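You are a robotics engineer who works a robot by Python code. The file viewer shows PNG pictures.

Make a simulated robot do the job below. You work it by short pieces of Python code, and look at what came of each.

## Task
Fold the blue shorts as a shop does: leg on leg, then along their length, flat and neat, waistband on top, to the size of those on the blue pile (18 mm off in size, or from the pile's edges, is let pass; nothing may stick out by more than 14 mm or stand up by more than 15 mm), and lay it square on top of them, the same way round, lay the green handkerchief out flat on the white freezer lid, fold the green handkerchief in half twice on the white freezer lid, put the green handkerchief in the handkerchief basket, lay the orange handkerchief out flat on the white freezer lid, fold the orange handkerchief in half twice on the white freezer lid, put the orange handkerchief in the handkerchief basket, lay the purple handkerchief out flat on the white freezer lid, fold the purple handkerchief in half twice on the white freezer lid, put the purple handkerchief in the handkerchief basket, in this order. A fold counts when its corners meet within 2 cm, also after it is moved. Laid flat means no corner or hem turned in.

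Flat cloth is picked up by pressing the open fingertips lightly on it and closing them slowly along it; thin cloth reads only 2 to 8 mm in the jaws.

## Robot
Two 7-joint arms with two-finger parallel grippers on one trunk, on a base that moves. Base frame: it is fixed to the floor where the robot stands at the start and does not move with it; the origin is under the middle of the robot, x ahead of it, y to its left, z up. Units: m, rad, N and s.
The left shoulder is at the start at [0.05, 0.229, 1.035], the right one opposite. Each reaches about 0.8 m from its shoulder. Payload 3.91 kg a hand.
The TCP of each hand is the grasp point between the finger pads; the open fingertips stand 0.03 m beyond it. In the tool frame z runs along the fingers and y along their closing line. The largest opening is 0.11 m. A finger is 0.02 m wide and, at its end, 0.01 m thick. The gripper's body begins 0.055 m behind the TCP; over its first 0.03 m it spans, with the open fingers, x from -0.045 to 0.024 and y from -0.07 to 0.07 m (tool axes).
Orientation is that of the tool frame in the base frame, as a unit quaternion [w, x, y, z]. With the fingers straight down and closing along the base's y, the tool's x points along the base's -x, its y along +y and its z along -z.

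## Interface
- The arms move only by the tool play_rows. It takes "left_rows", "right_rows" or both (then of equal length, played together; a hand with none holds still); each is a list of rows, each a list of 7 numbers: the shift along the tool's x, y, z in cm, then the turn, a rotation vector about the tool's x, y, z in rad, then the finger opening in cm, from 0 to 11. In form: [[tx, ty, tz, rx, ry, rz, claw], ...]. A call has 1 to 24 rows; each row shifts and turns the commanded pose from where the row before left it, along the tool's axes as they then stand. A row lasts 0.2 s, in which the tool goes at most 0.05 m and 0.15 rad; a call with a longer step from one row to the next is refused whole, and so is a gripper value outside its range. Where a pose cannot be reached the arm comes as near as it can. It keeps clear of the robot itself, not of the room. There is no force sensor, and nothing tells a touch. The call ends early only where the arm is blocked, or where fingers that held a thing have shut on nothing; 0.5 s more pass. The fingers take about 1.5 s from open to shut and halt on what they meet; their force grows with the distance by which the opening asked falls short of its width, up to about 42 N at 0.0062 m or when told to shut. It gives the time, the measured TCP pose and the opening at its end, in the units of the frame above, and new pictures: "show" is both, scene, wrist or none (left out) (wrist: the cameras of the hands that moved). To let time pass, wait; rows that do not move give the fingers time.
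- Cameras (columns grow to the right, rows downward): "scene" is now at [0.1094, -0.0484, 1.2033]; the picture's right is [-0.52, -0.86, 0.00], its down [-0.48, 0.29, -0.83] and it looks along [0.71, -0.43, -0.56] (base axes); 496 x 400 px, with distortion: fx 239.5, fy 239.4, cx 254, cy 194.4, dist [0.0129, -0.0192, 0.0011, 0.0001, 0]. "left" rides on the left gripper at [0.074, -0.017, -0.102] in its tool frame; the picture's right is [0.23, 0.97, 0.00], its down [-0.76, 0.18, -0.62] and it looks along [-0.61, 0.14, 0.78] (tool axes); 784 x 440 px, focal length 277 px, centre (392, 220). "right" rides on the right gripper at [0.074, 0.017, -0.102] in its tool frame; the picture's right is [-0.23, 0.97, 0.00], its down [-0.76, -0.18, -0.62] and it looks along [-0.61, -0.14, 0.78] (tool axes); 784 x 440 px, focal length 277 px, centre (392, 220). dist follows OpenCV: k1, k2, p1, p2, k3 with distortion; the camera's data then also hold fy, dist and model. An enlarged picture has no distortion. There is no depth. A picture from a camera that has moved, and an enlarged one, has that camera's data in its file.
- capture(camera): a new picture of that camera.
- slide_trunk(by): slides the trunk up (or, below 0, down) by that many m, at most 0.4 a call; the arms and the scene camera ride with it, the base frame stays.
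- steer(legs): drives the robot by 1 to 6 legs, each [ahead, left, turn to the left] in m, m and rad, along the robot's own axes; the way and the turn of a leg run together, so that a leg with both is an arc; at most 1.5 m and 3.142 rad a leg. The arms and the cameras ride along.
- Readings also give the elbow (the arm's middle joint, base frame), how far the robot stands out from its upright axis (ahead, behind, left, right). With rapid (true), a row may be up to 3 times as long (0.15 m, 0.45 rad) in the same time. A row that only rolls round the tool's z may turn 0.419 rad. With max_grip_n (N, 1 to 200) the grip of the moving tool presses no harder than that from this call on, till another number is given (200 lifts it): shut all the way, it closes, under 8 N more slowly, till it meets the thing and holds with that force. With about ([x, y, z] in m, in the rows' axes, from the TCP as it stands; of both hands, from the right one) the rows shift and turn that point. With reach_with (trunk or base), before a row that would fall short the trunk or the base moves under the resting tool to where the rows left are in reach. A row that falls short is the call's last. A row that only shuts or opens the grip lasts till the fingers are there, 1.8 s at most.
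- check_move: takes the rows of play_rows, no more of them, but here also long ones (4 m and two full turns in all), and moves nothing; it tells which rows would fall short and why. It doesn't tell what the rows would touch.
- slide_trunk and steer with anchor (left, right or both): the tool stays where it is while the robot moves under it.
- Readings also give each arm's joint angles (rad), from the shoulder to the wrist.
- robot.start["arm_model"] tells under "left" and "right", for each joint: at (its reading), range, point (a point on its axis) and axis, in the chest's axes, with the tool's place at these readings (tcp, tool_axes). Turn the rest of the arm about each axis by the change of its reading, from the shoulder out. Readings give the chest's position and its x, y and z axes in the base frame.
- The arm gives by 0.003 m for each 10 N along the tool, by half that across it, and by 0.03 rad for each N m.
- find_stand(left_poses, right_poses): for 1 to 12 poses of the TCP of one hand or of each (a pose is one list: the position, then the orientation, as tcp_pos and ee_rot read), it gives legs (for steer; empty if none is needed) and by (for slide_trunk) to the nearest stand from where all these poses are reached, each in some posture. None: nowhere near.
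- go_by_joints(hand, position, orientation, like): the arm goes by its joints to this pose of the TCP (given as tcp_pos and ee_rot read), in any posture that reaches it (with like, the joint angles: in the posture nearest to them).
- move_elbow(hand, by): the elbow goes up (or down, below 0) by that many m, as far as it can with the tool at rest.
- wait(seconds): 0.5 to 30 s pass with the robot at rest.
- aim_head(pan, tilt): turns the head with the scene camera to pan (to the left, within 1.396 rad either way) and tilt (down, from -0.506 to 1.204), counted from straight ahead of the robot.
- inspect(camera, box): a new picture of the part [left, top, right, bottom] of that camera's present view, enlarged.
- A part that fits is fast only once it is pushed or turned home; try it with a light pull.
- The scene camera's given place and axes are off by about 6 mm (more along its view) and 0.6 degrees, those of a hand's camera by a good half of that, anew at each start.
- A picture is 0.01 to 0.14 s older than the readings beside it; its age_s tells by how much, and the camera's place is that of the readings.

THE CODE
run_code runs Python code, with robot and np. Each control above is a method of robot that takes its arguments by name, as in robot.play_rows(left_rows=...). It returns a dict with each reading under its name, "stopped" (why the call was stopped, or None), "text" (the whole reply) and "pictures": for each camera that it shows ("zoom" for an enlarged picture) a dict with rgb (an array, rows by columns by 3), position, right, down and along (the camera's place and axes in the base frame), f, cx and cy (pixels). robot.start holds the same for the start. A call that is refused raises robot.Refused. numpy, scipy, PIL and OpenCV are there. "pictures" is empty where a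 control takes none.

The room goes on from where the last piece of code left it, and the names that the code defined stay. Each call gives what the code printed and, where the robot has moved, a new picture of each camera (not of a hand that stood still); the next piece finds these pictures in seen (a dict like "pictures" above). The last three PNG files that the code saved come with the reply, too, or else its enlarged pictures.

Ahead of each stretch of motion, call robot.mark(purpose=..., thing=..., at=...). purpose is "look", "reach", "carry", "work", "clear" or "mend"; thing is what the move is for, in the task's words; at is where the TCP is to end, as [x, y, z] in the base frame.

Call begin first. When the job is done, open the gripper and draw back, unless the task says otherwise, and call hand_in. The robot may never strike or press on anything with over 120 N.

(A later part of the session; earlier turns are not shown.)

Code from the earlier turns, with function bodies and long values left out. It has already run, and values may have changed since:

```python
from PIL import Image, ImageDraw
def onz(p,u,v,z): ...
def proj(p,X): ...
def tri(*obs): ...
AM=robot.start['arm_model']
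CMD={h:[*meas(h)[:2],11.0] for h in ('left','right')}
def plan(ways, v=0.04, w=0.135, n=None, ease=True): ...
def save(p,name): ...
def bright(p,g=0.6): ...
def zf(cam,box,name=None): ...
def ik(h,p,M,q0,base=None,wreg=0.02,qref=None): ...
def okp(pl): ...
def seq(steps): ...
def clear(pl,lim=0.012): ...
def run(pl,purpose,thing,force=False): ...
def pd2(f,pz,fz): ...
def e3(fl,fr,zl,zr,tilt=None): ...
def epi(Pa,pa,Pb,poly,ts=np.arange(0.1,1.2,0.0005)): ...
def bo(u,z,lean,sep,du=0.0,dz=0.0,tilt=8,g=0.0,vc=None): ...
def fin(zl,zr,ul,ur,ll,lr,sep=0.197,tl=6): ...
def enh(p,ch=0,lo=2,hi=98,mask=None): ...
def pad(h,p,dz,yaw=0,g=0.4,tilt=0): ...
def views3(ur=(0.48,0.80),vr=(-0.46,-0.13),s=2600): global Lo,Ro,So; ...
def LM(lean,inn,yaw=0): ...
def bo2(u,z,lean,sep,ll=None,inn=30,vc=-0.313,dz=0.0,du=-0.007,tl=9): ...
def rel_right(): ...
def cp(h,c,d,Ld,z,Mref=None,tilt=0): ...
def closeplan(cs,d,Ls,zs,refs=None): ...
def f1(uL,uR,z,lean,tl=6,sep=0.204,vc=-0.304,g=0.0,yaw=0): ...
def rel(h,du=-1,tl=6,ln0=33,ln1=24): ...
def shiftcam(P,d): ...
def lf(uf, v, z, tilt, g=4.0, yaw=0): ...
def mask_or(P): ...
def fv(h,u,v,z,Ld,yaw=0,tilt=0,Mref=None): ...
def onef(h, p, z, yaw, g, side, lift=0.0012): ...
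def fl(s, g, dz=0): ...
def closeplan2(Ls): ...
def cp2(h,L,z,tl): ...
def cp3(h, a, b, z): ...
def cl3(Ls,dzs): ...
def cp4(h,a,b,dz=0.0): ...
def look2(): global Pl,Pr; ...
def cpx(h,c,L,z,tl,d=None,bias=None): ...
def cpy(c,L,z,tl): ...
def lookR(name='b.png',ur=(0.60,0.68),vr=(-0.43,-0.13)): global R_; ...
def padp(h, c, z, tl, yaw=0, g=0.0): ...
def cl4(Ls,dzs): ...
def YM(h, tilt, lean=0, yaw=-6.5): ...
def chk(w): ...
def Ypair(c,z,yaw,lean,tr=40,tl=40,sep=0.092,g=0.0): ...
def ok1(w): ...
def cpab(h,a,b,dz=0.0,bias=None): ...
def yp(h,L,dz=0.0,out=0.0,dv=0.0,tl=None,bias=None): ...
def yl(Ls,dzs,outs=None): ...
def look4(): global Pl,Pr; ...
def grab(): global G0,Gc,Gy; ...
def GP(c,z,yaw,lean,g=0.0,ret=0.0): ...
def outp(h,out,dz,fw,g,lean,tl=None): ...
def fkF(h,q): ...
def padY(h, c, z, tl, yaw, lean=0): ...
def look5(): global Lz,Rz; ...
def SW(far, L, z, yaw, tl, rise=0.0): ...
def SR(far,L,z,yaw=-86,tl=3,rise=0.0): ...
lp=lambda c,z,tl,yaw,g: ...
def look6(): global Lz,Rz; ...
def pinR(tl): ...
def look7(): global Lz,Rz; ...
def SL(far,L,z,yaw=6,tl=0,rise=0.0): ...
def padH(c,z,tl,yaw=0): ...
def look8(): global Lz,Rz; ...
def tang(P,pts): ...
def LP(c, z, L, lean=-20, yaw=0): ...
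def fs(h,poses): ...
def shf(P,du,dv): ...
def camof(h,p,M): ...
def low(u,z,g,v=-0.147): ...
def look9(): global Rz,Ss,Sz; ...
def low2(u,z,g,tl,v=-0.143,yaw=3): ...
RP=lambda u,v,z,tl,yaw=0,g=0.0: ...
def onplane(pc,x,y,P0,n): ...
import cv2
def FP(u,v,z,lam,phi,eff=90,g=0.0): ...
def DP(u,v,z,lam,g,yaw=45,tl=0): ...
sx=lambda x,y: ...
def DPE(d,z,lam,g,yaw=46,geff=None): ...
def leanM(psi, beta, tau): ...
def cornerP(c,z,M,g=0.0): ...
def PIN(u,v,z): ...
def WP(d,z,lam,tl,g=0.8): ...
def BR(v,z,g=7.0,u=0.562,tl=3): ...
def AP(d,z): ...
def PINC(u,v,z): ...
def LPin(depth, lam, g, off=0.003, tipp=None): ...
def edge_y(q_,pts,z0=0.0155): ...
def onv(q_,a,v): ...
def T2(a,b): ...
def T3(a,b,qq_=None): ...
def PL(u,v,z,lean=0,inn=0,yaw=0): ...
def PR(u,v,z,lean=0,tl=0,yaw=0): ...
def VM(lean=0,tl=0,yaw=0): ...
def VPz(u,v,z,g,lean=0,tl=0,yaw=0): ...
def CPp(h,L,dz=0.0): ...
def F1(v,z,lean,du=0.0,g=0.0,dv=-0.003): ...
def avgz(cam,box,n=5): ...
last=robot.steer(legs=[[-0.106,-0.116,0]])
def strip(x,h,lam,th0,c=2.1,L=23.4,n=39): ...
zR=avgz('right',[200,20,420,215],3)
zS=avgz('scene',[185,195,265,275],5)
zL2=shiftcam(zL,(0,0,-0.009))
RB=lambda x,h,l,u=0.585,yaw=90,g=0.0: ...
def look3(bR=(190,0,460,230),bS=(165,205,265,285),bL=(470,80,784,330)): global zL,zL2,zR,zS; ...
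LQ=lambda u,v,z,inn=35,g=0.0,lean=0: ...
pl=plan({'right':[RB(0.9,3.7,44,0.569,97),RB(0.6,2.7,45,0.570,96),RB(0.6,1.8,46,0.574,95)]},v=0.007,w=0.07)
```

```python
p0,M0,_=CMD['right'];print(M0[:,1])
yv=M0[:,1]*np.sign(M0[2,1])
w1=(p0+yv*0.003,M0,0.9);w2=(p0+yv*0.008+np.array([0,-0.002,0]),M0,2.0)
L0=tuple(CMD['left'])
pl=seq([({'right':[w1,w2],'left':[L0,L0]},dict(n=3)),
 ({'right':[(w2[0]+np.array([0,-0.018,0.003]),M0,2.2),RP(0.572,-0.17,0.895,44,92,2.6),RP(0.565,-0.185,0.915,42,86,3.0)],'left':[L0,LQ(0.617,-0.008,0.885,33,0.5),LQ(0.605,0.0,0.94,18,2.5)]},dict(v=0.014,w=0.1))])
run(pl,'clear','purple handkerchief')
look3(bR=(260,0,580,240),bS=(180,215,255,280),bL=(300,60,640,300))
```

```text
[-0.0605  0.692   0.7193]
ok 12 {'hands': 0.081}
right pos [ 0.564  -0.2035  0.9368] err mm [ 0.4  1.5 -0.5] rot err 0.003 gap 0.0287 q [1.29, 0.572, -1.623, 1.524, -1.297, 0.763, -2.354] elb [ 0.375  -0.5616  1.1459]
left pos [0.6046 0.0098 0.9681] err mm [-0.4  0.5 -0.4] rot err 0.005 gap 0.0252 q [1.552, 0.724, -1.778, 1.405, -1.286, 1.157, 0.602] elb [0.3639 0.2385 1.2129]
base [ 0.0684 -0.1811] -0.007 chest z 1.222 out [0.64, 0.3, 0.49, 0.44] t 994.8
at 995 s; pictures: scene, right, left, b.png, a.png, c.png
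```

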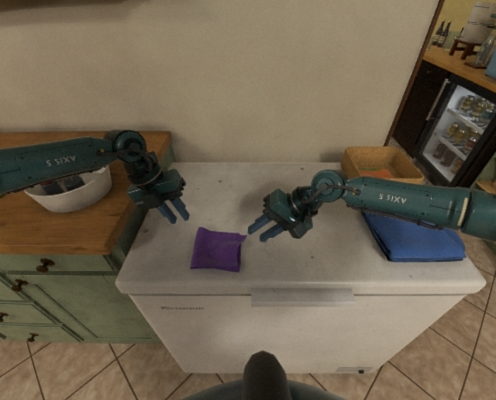

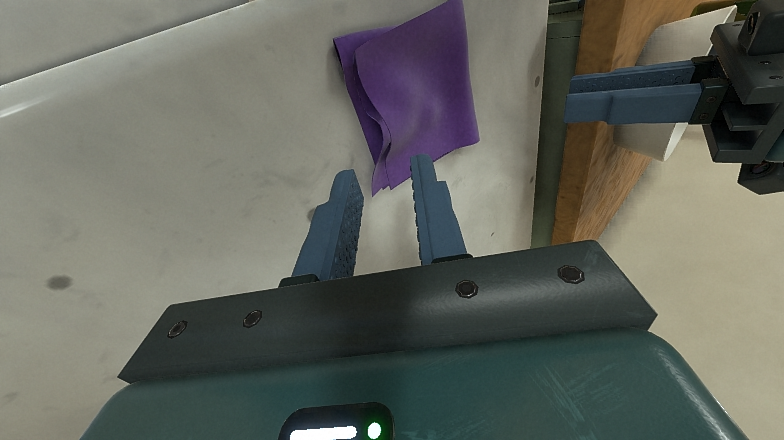

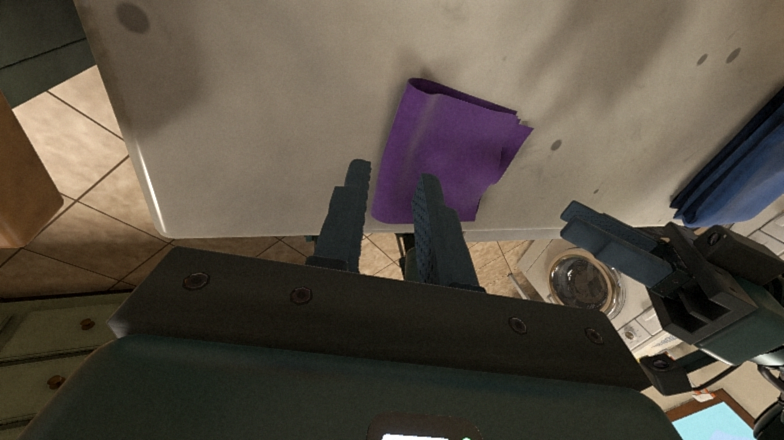

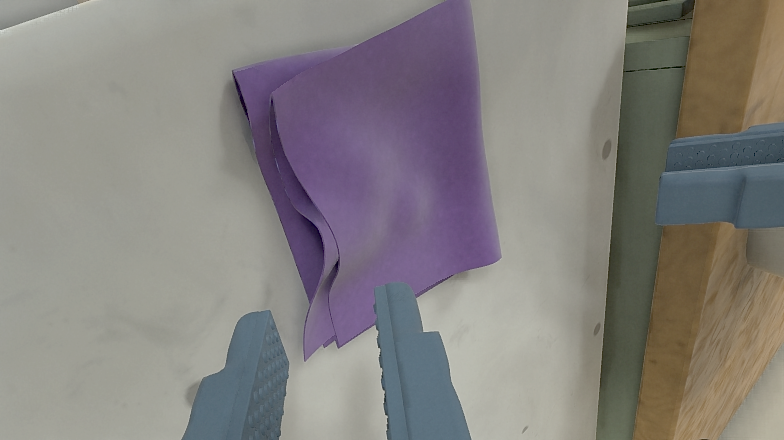

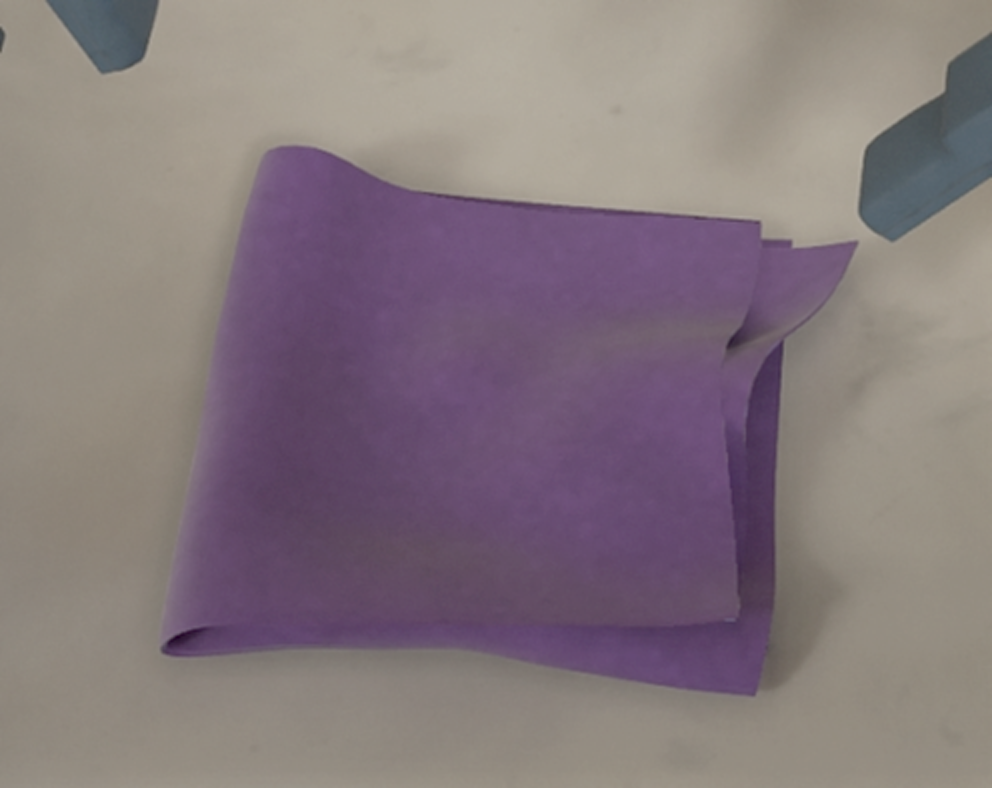

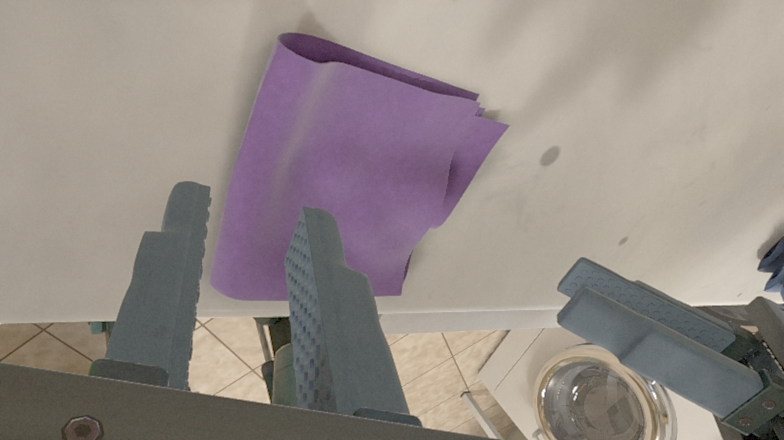

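```python
zR1=zR;zL1=zL2
zRc=avgz('right',(345,110,425,205),3);save(bright(zRc,0.5),'b.png')
zLc=avgz('left',(480,95,550,190),3);save(bright(zLc,0.5),'c.png');zLc=shiftcam(zLc,(0,0,-0.009))
print('inner top',tri((zR1,305,360),(zS,857/2,241/2)),tri((zR1,305,360),(zL1,509,125)),tri((zS,857/2,241/2),(zL1,509,125)))
print('outer top',tri((zR1,339,348),(zS,761/2,222/2)))
print('inner tail',tri((zR1,324,348),(zS,792/2,241/2)),tri((zR1,324,348),(zL1,485,108)))
print('outer tail',onz(zL1,479,95,0.848))
print('near top',tri((zR1,271,95),(zS,738/2,618/2)),'near tail',tri((zR1,233,70),(zS,755/2,695/2)))
```

```text
inner top (array([ 0.6147, -0.1643,  0.8531]), [0.0007, 0.0007]) (array([ 0.6181, -0.1637,  0.8516]), [0.0015, 0.0015]) (array([ 0.6179, -0.1651,  0.85  ]), [0.0015, 0.0015])
outer top (array([ 0.6259, -0.1415,  0.8469]), [0.0009, 0.0009])
inner tail (array([ 0.6211, -0.1488,  0.8458]), [0.0009, 0.0009]) (array([ 0.6232, -0.149 ,  0.8461]), [0.0012, 0.0012])
outer tail [ 0.6301 -0.1405  0.848 ]
near top (array([ 0.5143, -0.1409,  0.8581]), [0.0016, 0.0016]) near tail (array([ 0.5047, -0.144 ,  0.8451]), [0.0017, 0.0017])
at 995 s; pictures: b.png, c.png
```

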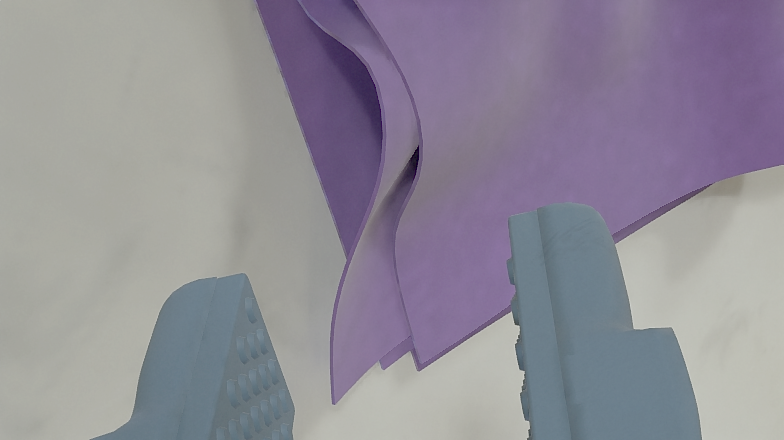

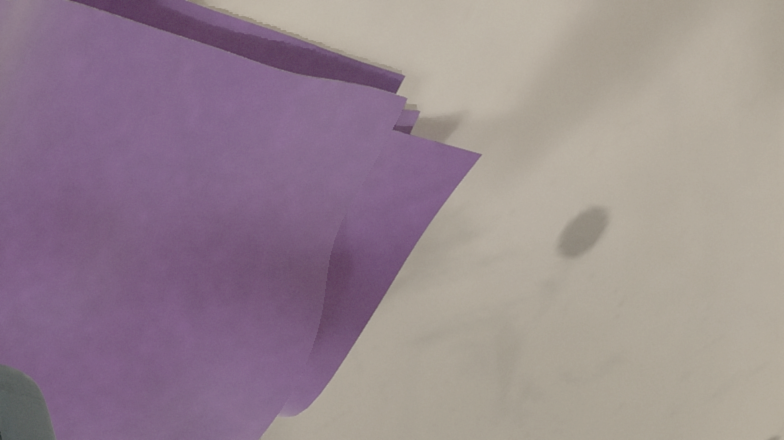

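```python
def curvematch(A,pa,B,pb,n=400):
    pb=np.array(pb,float);t=np.r_[0,np.cumsum(np.linalg.norm(np.diff(pb,axis=0),axis=1))];ts=np.linspace(0,t[-1],n);Q=np.c_[np.interp(ts,t,pb[:,0]),np.interp(ts,t,pb[:,1])]
    out=[]
    for a in pa:
        r=[tri((A,*a),(B,*q)) for q in Q];i=int(np.argmin([x[1][0] for x in r]));out.append(np.r_[r[i][0],r[i][1][0]])
    return np.array(out)
zS2=avgz('scene',[228,225,255,275],6);Image.fromarray(cv2.resize(bright(zS2,0.5)['rgb'],None,fx=2,fy=2,interpolation=cv2.INTER_CUBIC)).save('a.png')
zRd=avgz('right',(320,30,420,205),3);Image.fromarray(cv2.resize(bright(zRd,0.5)['rgb'],None,fx=2,fy=2,interpolation=cv2.INTER_CUBIC)[:,400:1200]).save('b.png')
zLd=avgz('left',(440,90,550,235),3);Image.fromarray(cv2.resize(bright(zLd,0.5)['rgb'],None,fx=2,fy=2,interpolation=cv2.INTER_CUBIC)[:,400:1200]).save('c.png');zLd=shiftcam(zLd,(0,0,-0.009))
print(curvematch(zL1,[(280,35),(285,46),(300,56),(325,62),(345,65),(380,75),(420,87)],zS,np.array([(262,165),(270,150),(295,146),(330,153),(370,174),(410,190),(500,200),(600,210),(700,217)])/2).round(4))
```

```text
[[ 0.6415 -0.0279  0.8547  0.0001]
 [ 0.6388 -0.0296  0.8579  0.    ]
 [ 0.6367 -0.0358  0.86    0.    ]
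 [ 0.6343 -0.0511  0.8525  0.    ]
 [ 0.6334 -0.0633  0.848   0.    ]
 [ 0.6315 -0.0828  0.8468  0.    ]
 [ 0.629  -0.1066  0.8461  0.    ]]
at 995 s; pictures: a.png, b.png, c.png
```

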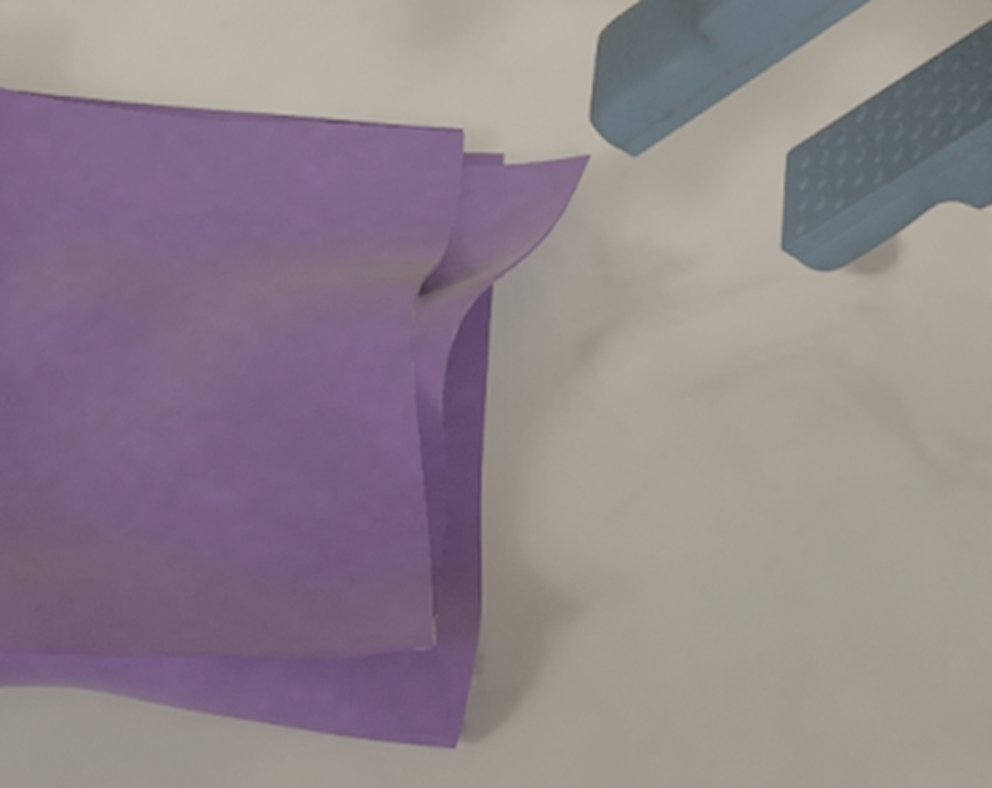

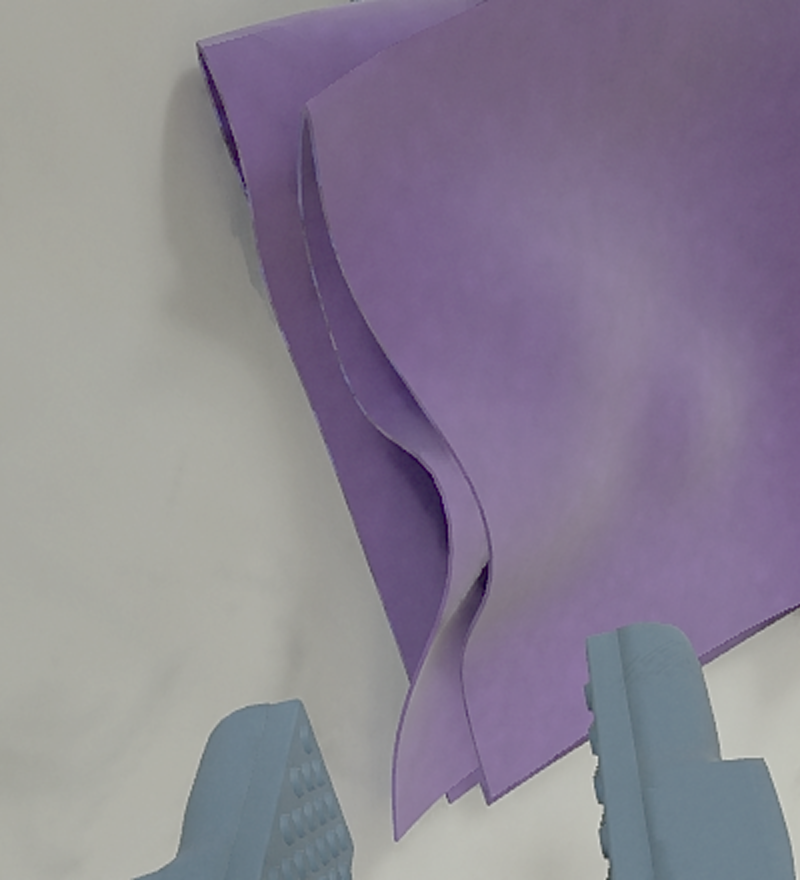

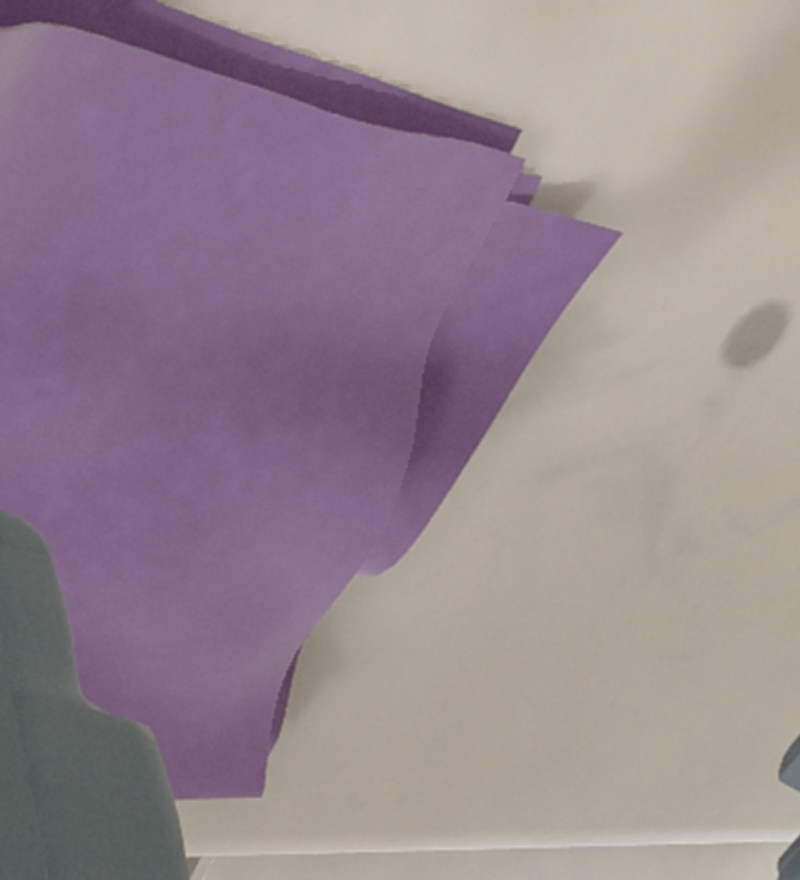

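```python
cv_=lambda P:[((x+400)/2,y/2) for x,y in P]
h3R=cv_([(397,840),(394,770),(402,710),(420,660),(440,610),(450,550),(445,500),(420,458),(375,425),(345,375),(320,295),(300,200),(305,110)])
h4R=cv_([(490,802),(475,750),(463,680),(470,635),(488,590),(491,540),(472,485),(430,420),(380,345),(340,265),(318,190),(308,110)])
h3S=np.array([(589,156),(570,200),(540,245),(495,280),(460,320),(445,370),(442,450),(440,550),(436,640)])/2
h4S=np.array([(463,129),(462,200),(448,255),(420,295),(413,340),(418,430),(428,540),(433,640)])/2
h3L=cv_([(622,234),(560,315),(500,410),(450,490),(405,555),(380,573),(358,573)])
h4L=cv_([(523,159),(480,250),(435,335),(420,400),(405,490),(365,565),(305,640),(280,690),(268,755)])
print('3 R-S');print(curvematch(zRd,h3R,zS2,h3S).round(4))
print('4 R-S');print(curvematch(zRd,h4R,zS2,h4S).round(4))
print('3 L-R');print(curvematch(zLd,h3L,zRd,h3R).round(4))
print('4 L-R');print(curvematch(zLd,h4L,zRd,h4R).round(4))
```

```text
3 R-S
[[ 0.6151 -0.1645  0.8529  0.001 ]
 [ 0.6018 -0.162   0.8574  0.    ]
 [ 0.5918 -0.1586  0.8608  0.    ]
 [ 0.5822 -0.157   0.8683  0.    ]
 [ 0.5756 -0.153   0.8715  0.    ]
 [ 0.5699 -0.1469  0.8695  0.    ]
 [ 0.5643 -0.1435  0.8671  0.    ]
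 [ 0.5595 -0.1418  0.8618  0.    ]
 [ 0.5558 -0.1413  0.8526  0.    ]
 [ 0.5486 -0.1412  0.8493  0.    ]
 [ 0.5372 -0.1416  0.8507  0.    ]
 [ 0.525  -0.1419  0.8543  0.    ]
 [ 0.5147 -0.1426  0.8631  0.    ]]
4 R-S
[[ 0.6255 -0.1416  0.8475  0.0007]
 [ 0.6136 -0.1421  0.85    0.    ]
 [ 0.5989 -0.1417  0.853   0.    ]
 [ 0.5894 -0.1413  0.8588  0.    ]
 [ 0.5802 -0.1409  0.8666  0.    ]
 [ 0.5739 -0.1375  0.8665  0.    ]
 [ 0.566  -0.1364  0.8644  0.    ]
 [ 0.5562 -0.1373  0.8605  0.    ]
 [ 0.5452 -0.1385  0.8563  0.    ]
 [ 0.5339 -0.1399  0.8554  0.    ]
 [ 0.5242 -0.1408  0.8574  0.    ]
 [ 0.515  -0.1418  0.8625  0.    ]]
3 L-R
[[ 0.6182 -0.1641  0.8521  0.0013]
 [ 0.6059 -0.1604  0.8534  0.0001]
 [ 0.5912 -0.1541  0.8577  0.0001]
 [ 0.5794 -0.147   0.8629  0.0001]
 [ 0.5682 -0.1428  0.8649  0.    ]
 [ 0.5635 -0.1415  0.8631  0.    ]
 [ 0.5616 -0.1403  0.8601  0.0001]]
4 L-R
[[ 0.6262 -0.1422  0.8486  0.0007]
 [ 0.6132 -0.1421  0.8499  0.    ]
 [ 0.5998 -0.1404  0.8512  0.0001]
 [ 0.5909 -0.1391  0.8558  0.    ]
 [ 0.5792 -0.1374  0.8635  0.    ]
 [ 0.5657 -0.1364  0.8643  0.    ]
 [ 0.5462 -0.139   0.8576  0.    ]
 [ 0.5345 -0.1405  0.8564  0.    ]
 [ 0.5223 -0.1418  0.8597  0.    ]]
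at 995 s; pictures: none, as the robot has not moved
```

```python
zT=zf('scene',(175,205,265,280))
for X in [(0.6238,-0.1663,0.868),(0.626,-0.159,0.8705),(0.6283,-0.1515,0.873),(0.6305,-0.144,0.8755),(0.6328,-0.1366,0.878),(0.6264,-0.1325,0.8797)]: print(X,(proj(zT,X)*2).round())
print(np.linalg.norm(np.array([0.574,-0.1285,0.8712])-np.array([[0.6238,-0.1663,0.868],[0.626,-0.159,0.8705],[0.6283,-0.1515,0.873],[0.6305,-0.144,0.8755],[0.6264,-0.1325,0.8797]]),axis=1))
```

```text
(0.6238, -0.1663, 0.868) [[790. 248.]]
(0.626, -0.159, 0.8705) [[762. 236.]]
(0.6283, -0.1515, 0.873) [[734. 223.]]
(0.6305, -0.144, 0.8755) [[705. 211.]]
(0.6328, -0.1366, 0.878) [[677. 198.]]
(0.6264, -0.1325, 0.8797) [[660. 212.]]
[0.0626 0.0603 0.059  0.0587 0.0532]
at 995 s; pictures: 3076_zoom.png
```

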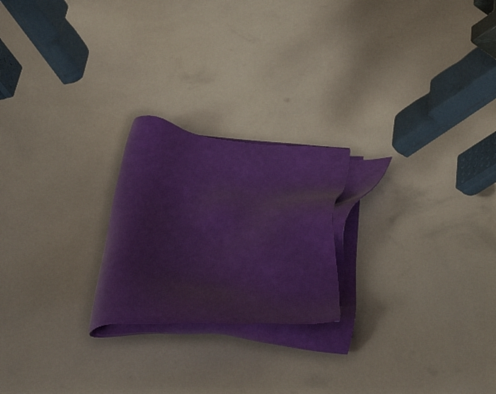

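```python
pl=plan({'left':[LQ(0.620,-0.016,0.905,16,0.6),LQ(0.626,-0.024,0.880,15,0.0),LQ(0.626,-0.028,0.8685,15,0.0),LQ(0.626,-0.036,0.868,15),LQ(0.626,-0.045,0.868,15)]},v=0.011,w=0.08)
run(pl,'mend','purple handkerchief')
look3(bR=(260,0,580,240),bS=(180,215,255,280),bL=(330,60,640,300))
```

```text
ok 9 {'hands': 0.081}
left pos [ 0.6262 -0.037   0.8969] err mm [ 0.2  0.2 -0.1] rot err 0.004 gap 0.0 q [1.428, 0.501, -1.806, 1.176, -1.342, 1.084, 0.604] elb [0.396  0.1796 1.1769]
base [ 0.0684 -0.1811] -0.007 chest z 1.222 out [0.66, 0.3, 0.43, 0.44] t 997.0
at 997 s; pictures: scene, left, b.png, a.png, c.png
```

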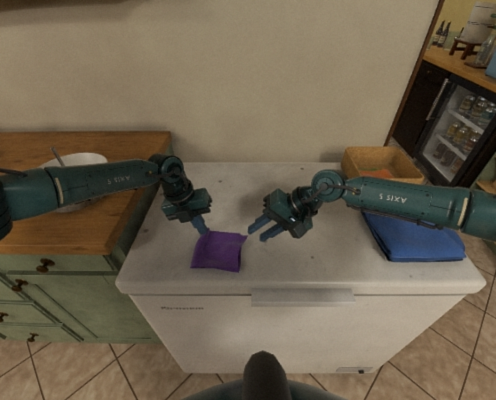

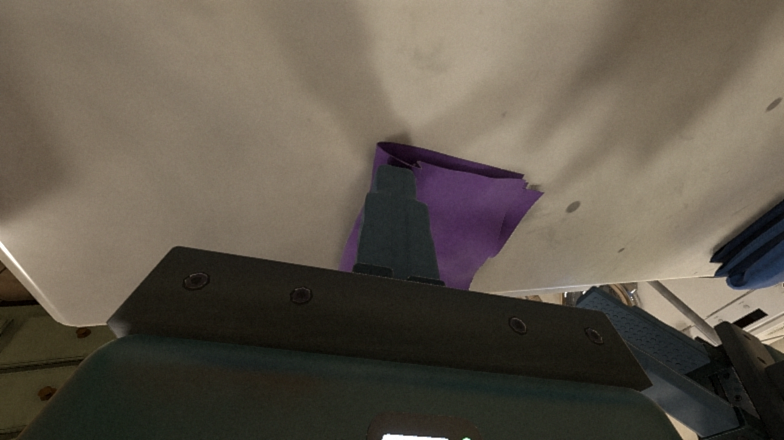

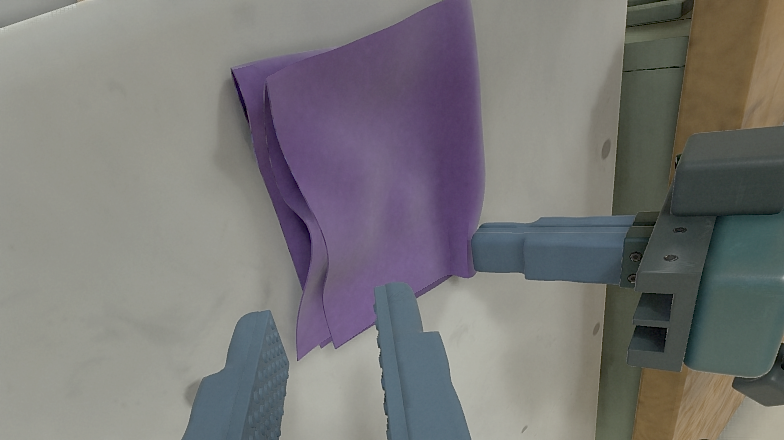

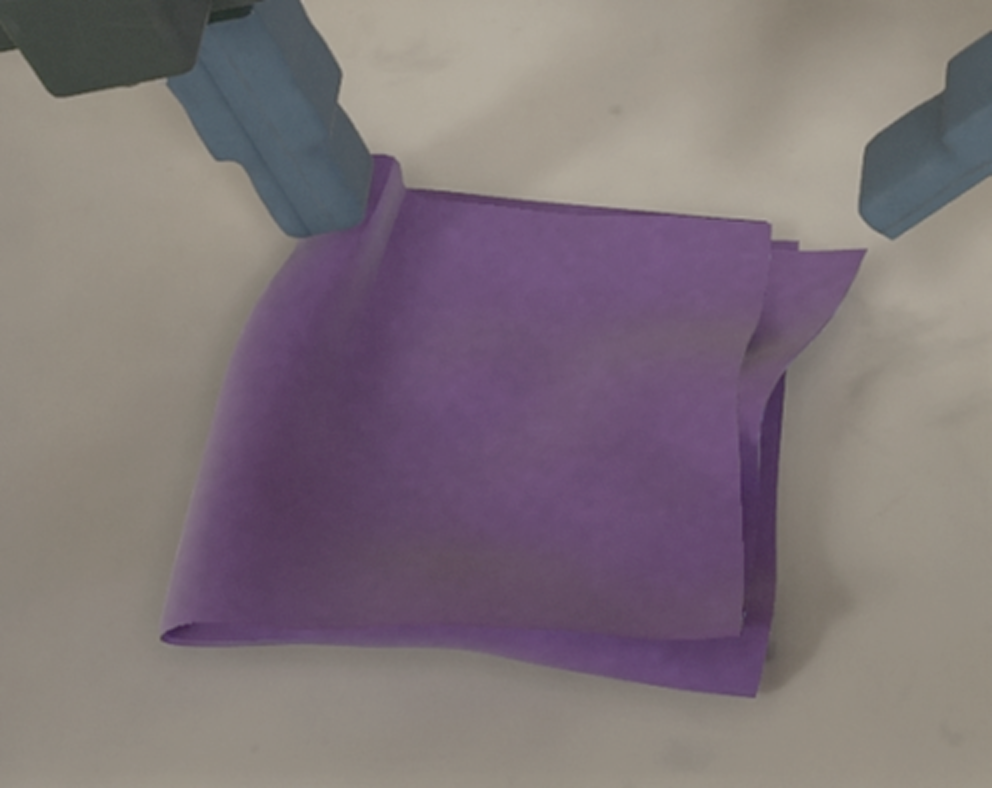

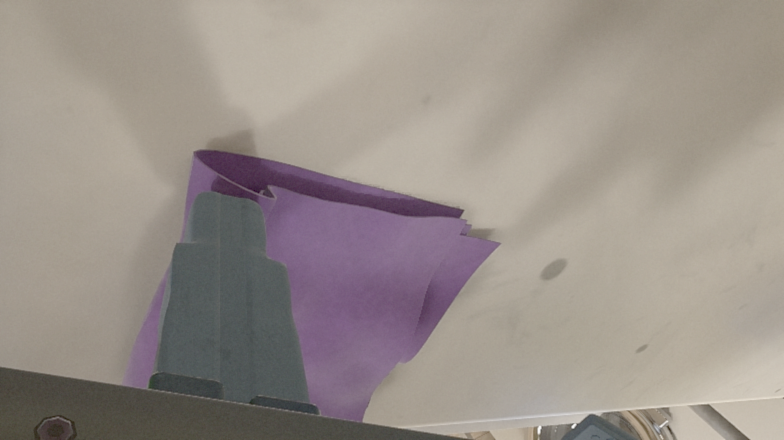

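```python
Lw=[LQ(0.626,-0.030,0.869,15),LQ(0.625,-0.024,0.885,13,0.3),LP((0.605,-0.05),0.91,0.035,-3),LP((0.585,-0.078),0.90,0.058,-9),LP((0.58,-0.083),0.885,0.061,-10),LP((0.58,-0.083),0.885,0.061,-10),LP((0.58,-0.083),0.885,0.061,-10)]
Rw=[RP(0.555,-0.19,0.918,43,82,3.1),RP(0.535,-0.195,0.922,46,72,3.4),RP(0.485,-0.19,0.925,52,50,4.0),RP(0.44,-0.155,0.905,61,24,4.8),low2(0.425,0.845,5.6,68,-0.115,8),low2(0.44,0.819,6,70,-0.104,3),low2(0.462,0.816,6,70,-0.103)]
pl=plan({'left':Lw,'right':Rw},v=0.03,w=0.12)
print(okp(pl),clear(pl),len(pl['left']))
q=np.array(last['right_joint angles'])
for p_ in Rw:
    q,e1,e2,el=ik('right',p_[0],p_[1],q);print(np.round(q,2),round(e1,4),round(e2,3),np.round(el,2))
```

```text
right hand would fall short: row 7, 8, 9, 10, 11, 12, 13, 14 (row 7: joint 5 at its end (1 is at the shoulder); short by 0.009 m and 0.052 rad; the la {'hands': 0.097} 14
[ 1.3   0.63 -1.65  1.63 -1.37  0.69 -2.22] 0.0 0.0 [ 0.37 -0.58  1.15]
[ 1.26  0.73 -1.65  1.83 -1.71  0.56 -1.79] 0.0 0.0 [ 0.35 -0.6   1.14]
[ 0.75  0.76 -1.28  2.18 -2.68  0.84 -0.97] 0.0 0.0 [ 0.28 -0.61  1.05]
[-0.64 -0.38 -0.35  2.19 -2.84  0.65 -2.41] 0.0141 0.158 [-0.04 -0.29  0.98]
[-0.66 -0.38 -0.55  1.78 -2.27 -0.23 -2.98] 0.0171 0.191 [-0.05 -0.28  0.99]
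[-0.52 -0.38 -0.58  1.59 -2.17 -0.45 -2.98] 0.0135 0.157 [-0.01 -0.28  0.97]
[-0.44 -0.38 -0.57  1.53 -2.13 -0.46 -2.98] 0.0144 0.17 [ 0.01 -0.28  0.96]
at 997 s; pictures: scene
```

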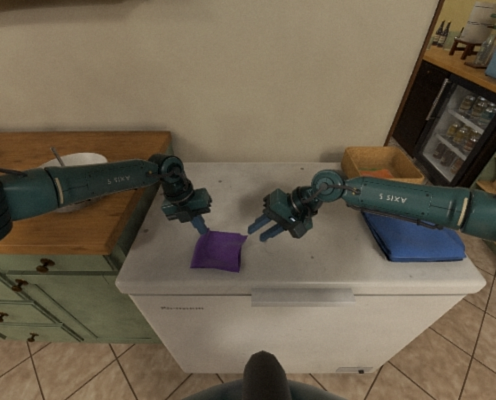

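```python
Lw=[LQ(0.626,-0.030,0.869,15),LQ(0.625,-0.022,0.888,13,0.3),LP((0.615,-0.02),0.915,0.03,-3),LP((0.605,-0.04),0.915,0.05,-7),LP((0.59,-0.07),0.90,0.06,-10),LP((0.58,-0.083),0.885,0.061,-10),LP((0.58,-0.083),0.885,0.061,-10)]
for Rw in ([RP(0.558,-0.187,0.92,40,80,3.1),RP(0.545,-0.188,0.928,37,62,3.4),RP(0.52,-0.165,0.93,39,32,3.9),RP(0.485,-0.128,0.915,49,11,4.5),RP(0.45,-0.108,0.875,61,4,5.2),low2(0.448,0.824,5.8,69,-0.103,3),low2(0.462,0.816,6,70,-0.103)],):
    pl=plan({'left':Lw,'right':Rw},v=0.03,w=0.12)
    print(okp(pl),clear(pl),len(pl['left']))
    q=np.array(last['right_joint angles'])
    for p_ in Rw:
        q,e1,e2,el=ik('right',p_[0],p_[1],q);print(np.round(q,2),round(e1,4),round(e2,3),np.round(el,2))
print(AM['right']['range'])
```

```text
ok {'hands': 0.08} 16
[ 1.34  0.61 -1.68  1.63 -1.44  0.71 -2.09] 0.0 0.0 [ 0.37 -0.57  1.16]
[ 1.3   0.63 -1.62  1.85 -1.97  0.79 -1.36] 0.0 0.0 [ 0.37 -0.58  1.15]
[ 1.11  0.48 -1.51  2.03 -2.58  1.24 -0.52] 0.0 0.0 [ 0.37 -0.54  1.1 ]
[ 1.27  0.16 -1.89  2.   -2.84  1.57  0.25] 0.0 0.0 [ 0.41 -0.44  1.12]
[ 1.33 -0.21 -2.26  1.84 -2.84  1.76  0.76] 0.0 0.0 [ 0.4  -0.33  1.14]
[ 1.3  -0.35 -2.44  1.68 -2.84  1.78  0.92] 0.0 0.0 [ 0.39 -0.29  1.13]
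[ 1.3  -0.36 -2.48  1.62 -2.84  1.74  0.94] 0.0 0.0 [ 0.39 -0.29  1.13]
[[-1.15192, 2.96706], [-0.40143, 2.56563], [-2.56563, 2.56563], [0.03491, 2.51327], [-2.86234, 2.86234], [-2.00713, 2.00713], [-3.00197, 3.00197]]
at 997 s; pictures: scene
```

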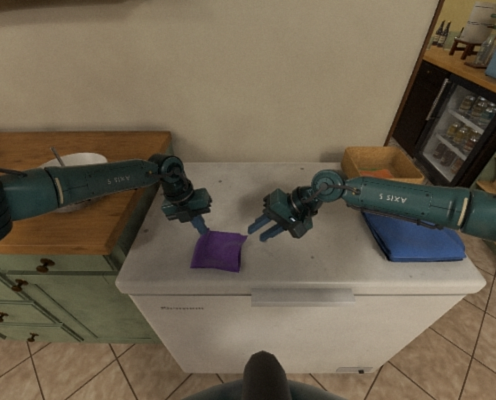

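```python
pl=plan({'left':Lw,'right':Rw},v=0.025,w=0.105)
run(pl,'mend','purple handkerchief')
look3(bR=(300,0,560,220),bS=(180,215,255,290),bL=(230,0,620,300))
```

```text
ok 18 {'hands': 0.08}
left pos [ 0.5761 -0.083   0.9161] err mm [-0.3  0.  -0. ] rot err 0.005 gap 0.051 q [1.531, 0.316, -1.911, 1.222, -1.342, 1.34, 0.857] elb [0.4189 0.1261 1.203 ]
right pos [ 0.4436 -0.1029  0.8533] err mm [-0.5  1.6 -1.2] rot err 0.003 gap 0.0606 q [1.293, -0.354, -2.464, 1.621, -2.857, 1.745, 0.922] elb [ 0.388  -0.2915  1.1279]
base [ 0.0684 -0.1811] -0.007 chest z 1.2213 out [0.63, 0.3, 0.38, 0.3] t 1001.7
at 1002 s; pictures: scene, right, left, b.png, a.png, c.png
```

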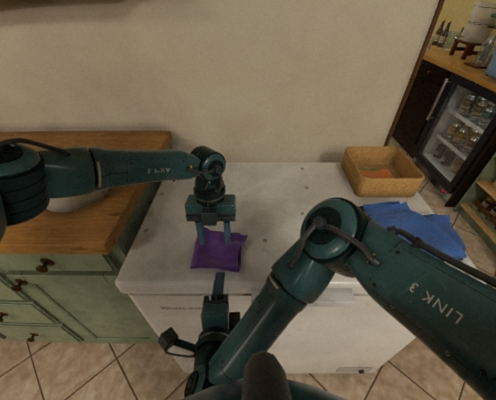

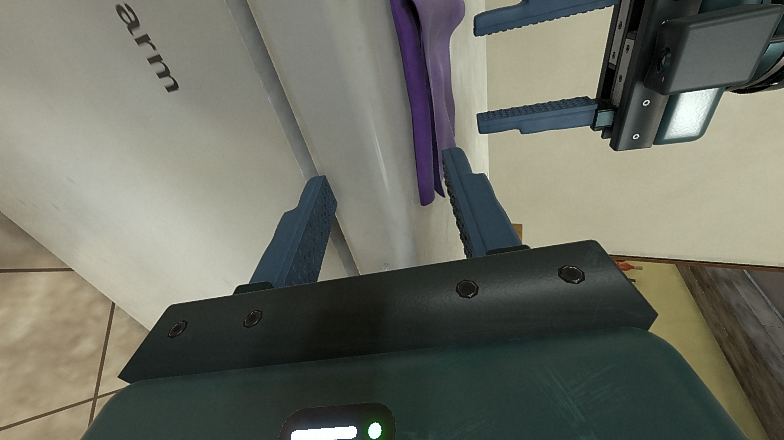

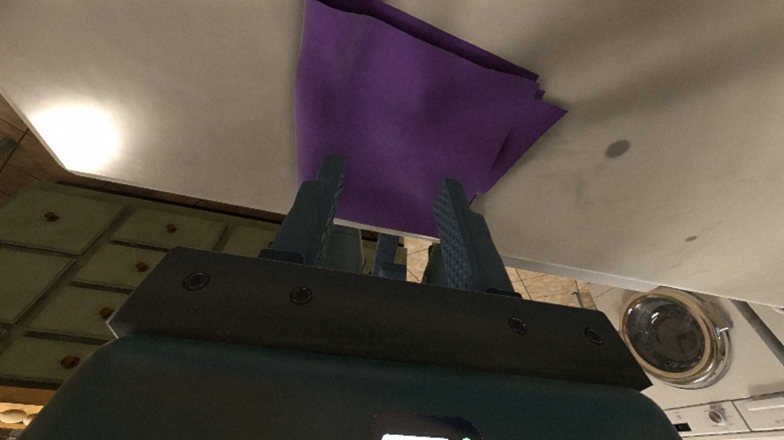

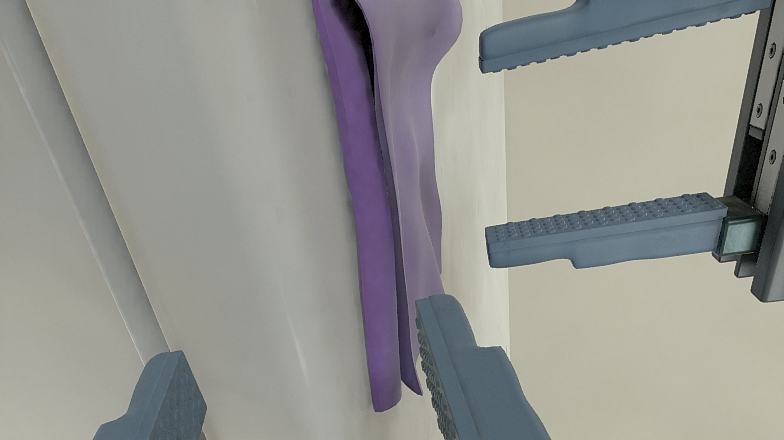

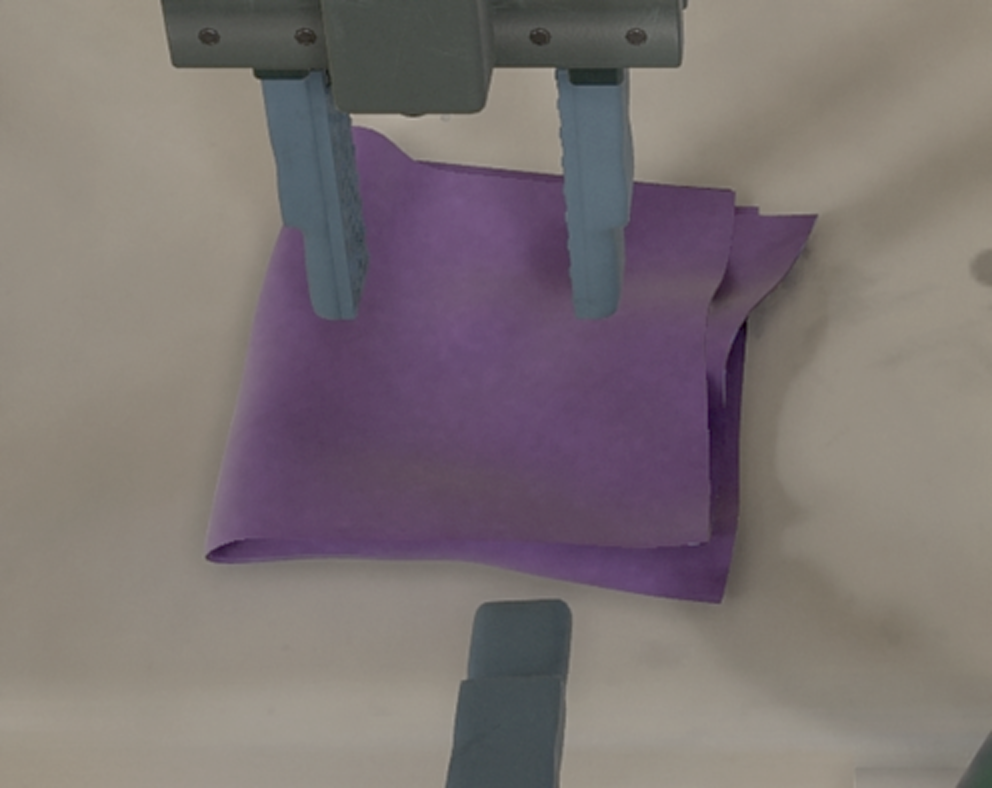

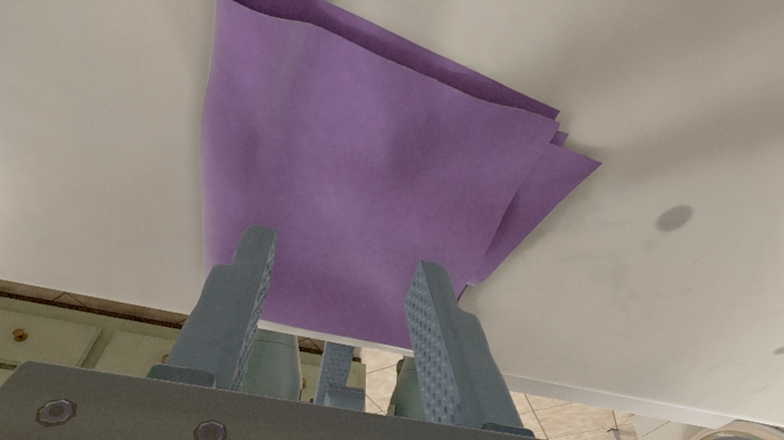

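```python
pl=seq([({'left':[LP((0.58,-0.083),0.862,0.061,-10),LP((0.58,-0.083),0.8542,0.061,-10)]},dict(v=0.011)),({'left':[LP((0.510,-0.103),0.8542,0.061,-10)]},dict(v=0.013))])
run(pl,'mend','purple handkerchief')
look3(bR=(270,0,530,260),bS=(180,235,260,310),bL=(230,0,660,300))
```

```text
ok 9 {'hands': 0.037}
left pos [ 0.5073 -0.1029  0.8866] err mm [0.9 0.1 1.3] rot err 0.005 gap 0.051 q [1.52, 0.361, -1.981, 1.508, -1.426, 1.213, 1.1] elb [0.4138 0.1403 1.1988]
base [ 0.0684 -0.1811] -0.007 chest z 1.222 out [0.56, 0.3, 0.39, 0.3] t 1004.0
at 1004 s; pictures: scene, left, b.png, a.png, c.png
```

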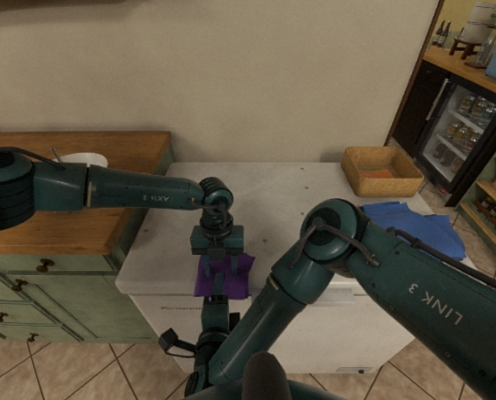

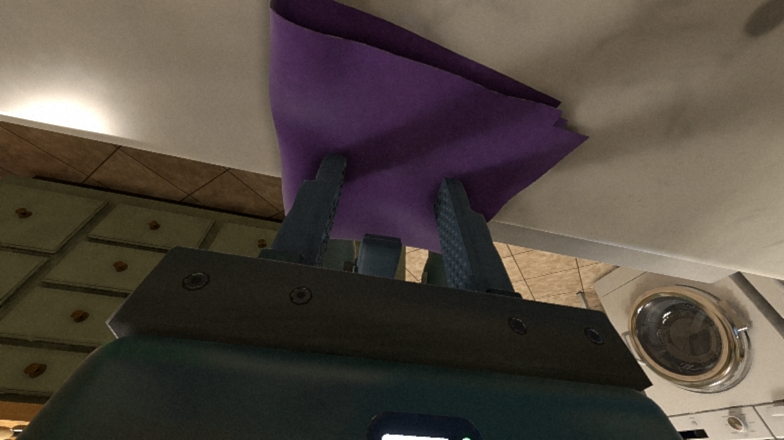

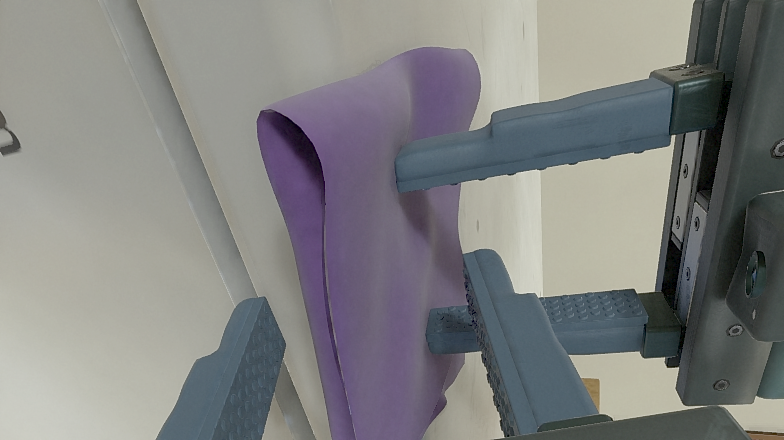

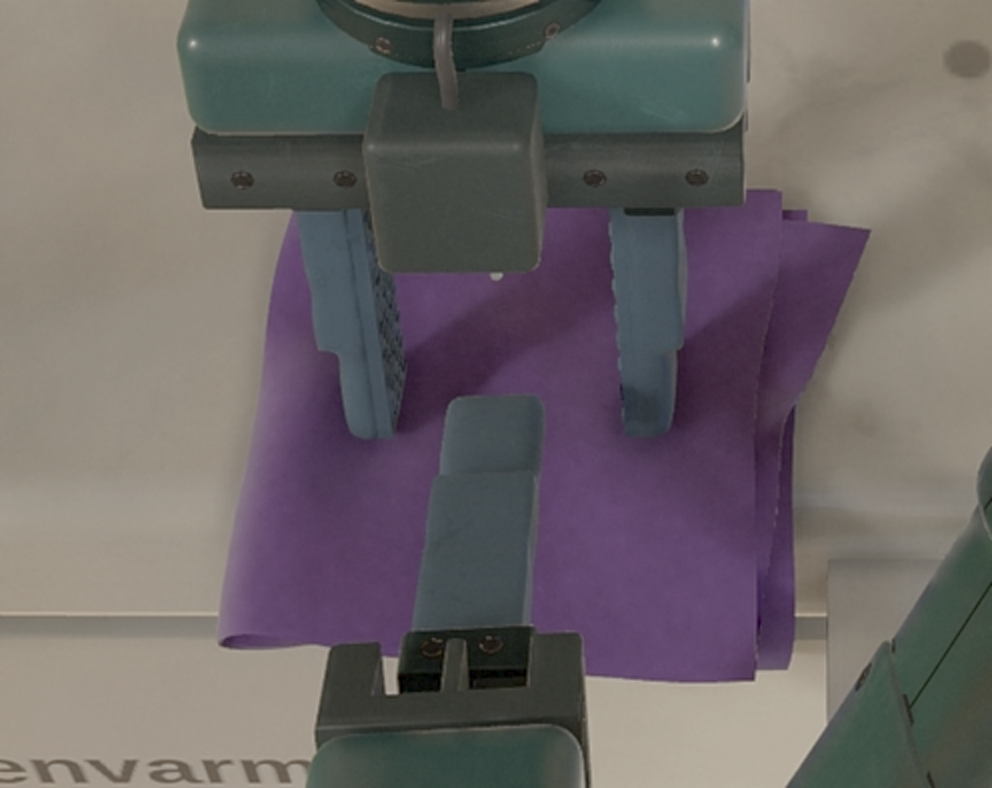

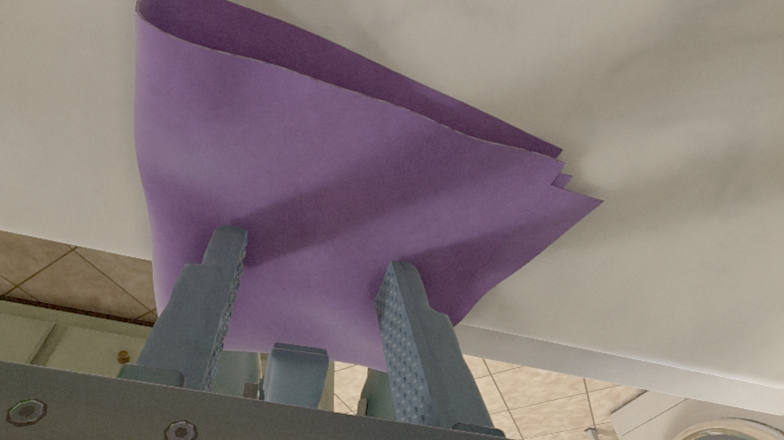

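```python
zR=avgz('right',(270,60,530,330),2);save(bright(zR),'b.png')
for u_ in (0.44,0.445,0.45,0.46,0.47):
    print(u_,[proj(zR,(u_,-0.103,z_)).round()[0] for z_ in (0.83,0.84,0.85)])
```

```text
0.44 [array([289., 254.]), array([318., 256.]), array([349., 257.])]
0.445 [array([297., 244.]), array([326., 245.]), array([356., 247.])]
0.45 [array([305., 235.]), array([333., 236.]), array([363., 237.])]
0.46 [array([319., 218.]), array([346., 218.]), array([375., 218.])]
0.47 [array([332., 202.]), array([358., 202.]), array([386., 202.])]
at 1004 s; pictures: b.png
```

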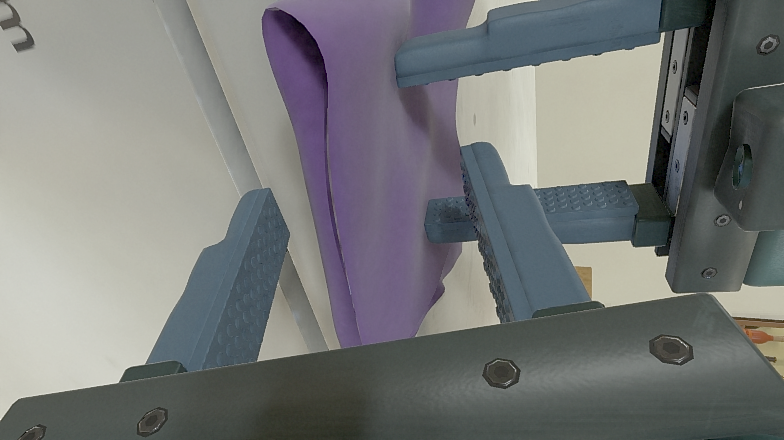

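```python
pl=plan({'right':[low2(0.463,0.832,4.7,70,-0.103),low2(0.463,0.844,3.5,69,-0.103),low2(0.465,0.850,2.5,68,-0.103),low2(0.465,0.851,1.3,68,-0.103)]},v=0.007,w=0.05)
run(pl,'mend','purple handkerchief')
look3(bR=(270,20,530,290),bS=(180,235,260,310),bL=(230,0,660,300))
```

```text
ok 4 {'hands': 0.037}
right pos [ 0.4394 -0.103   0.8678] err mm [-0.2  1.5 -0.5] rot err 0.003 gap 0.0133 q [1.333, -0.337, -2.421, 1.686, -2.827, 1.751, 0.908] elb [ 0.3922 -0.2952  1.1401]
base [ 0.0684 -0.1811] -0.007 chest z 1.222 out [0.56, 0.3, 0.39, 0.3] t 1005.1
at 1005 s; pictures: scene, right, b.png, a.png, c.png
```

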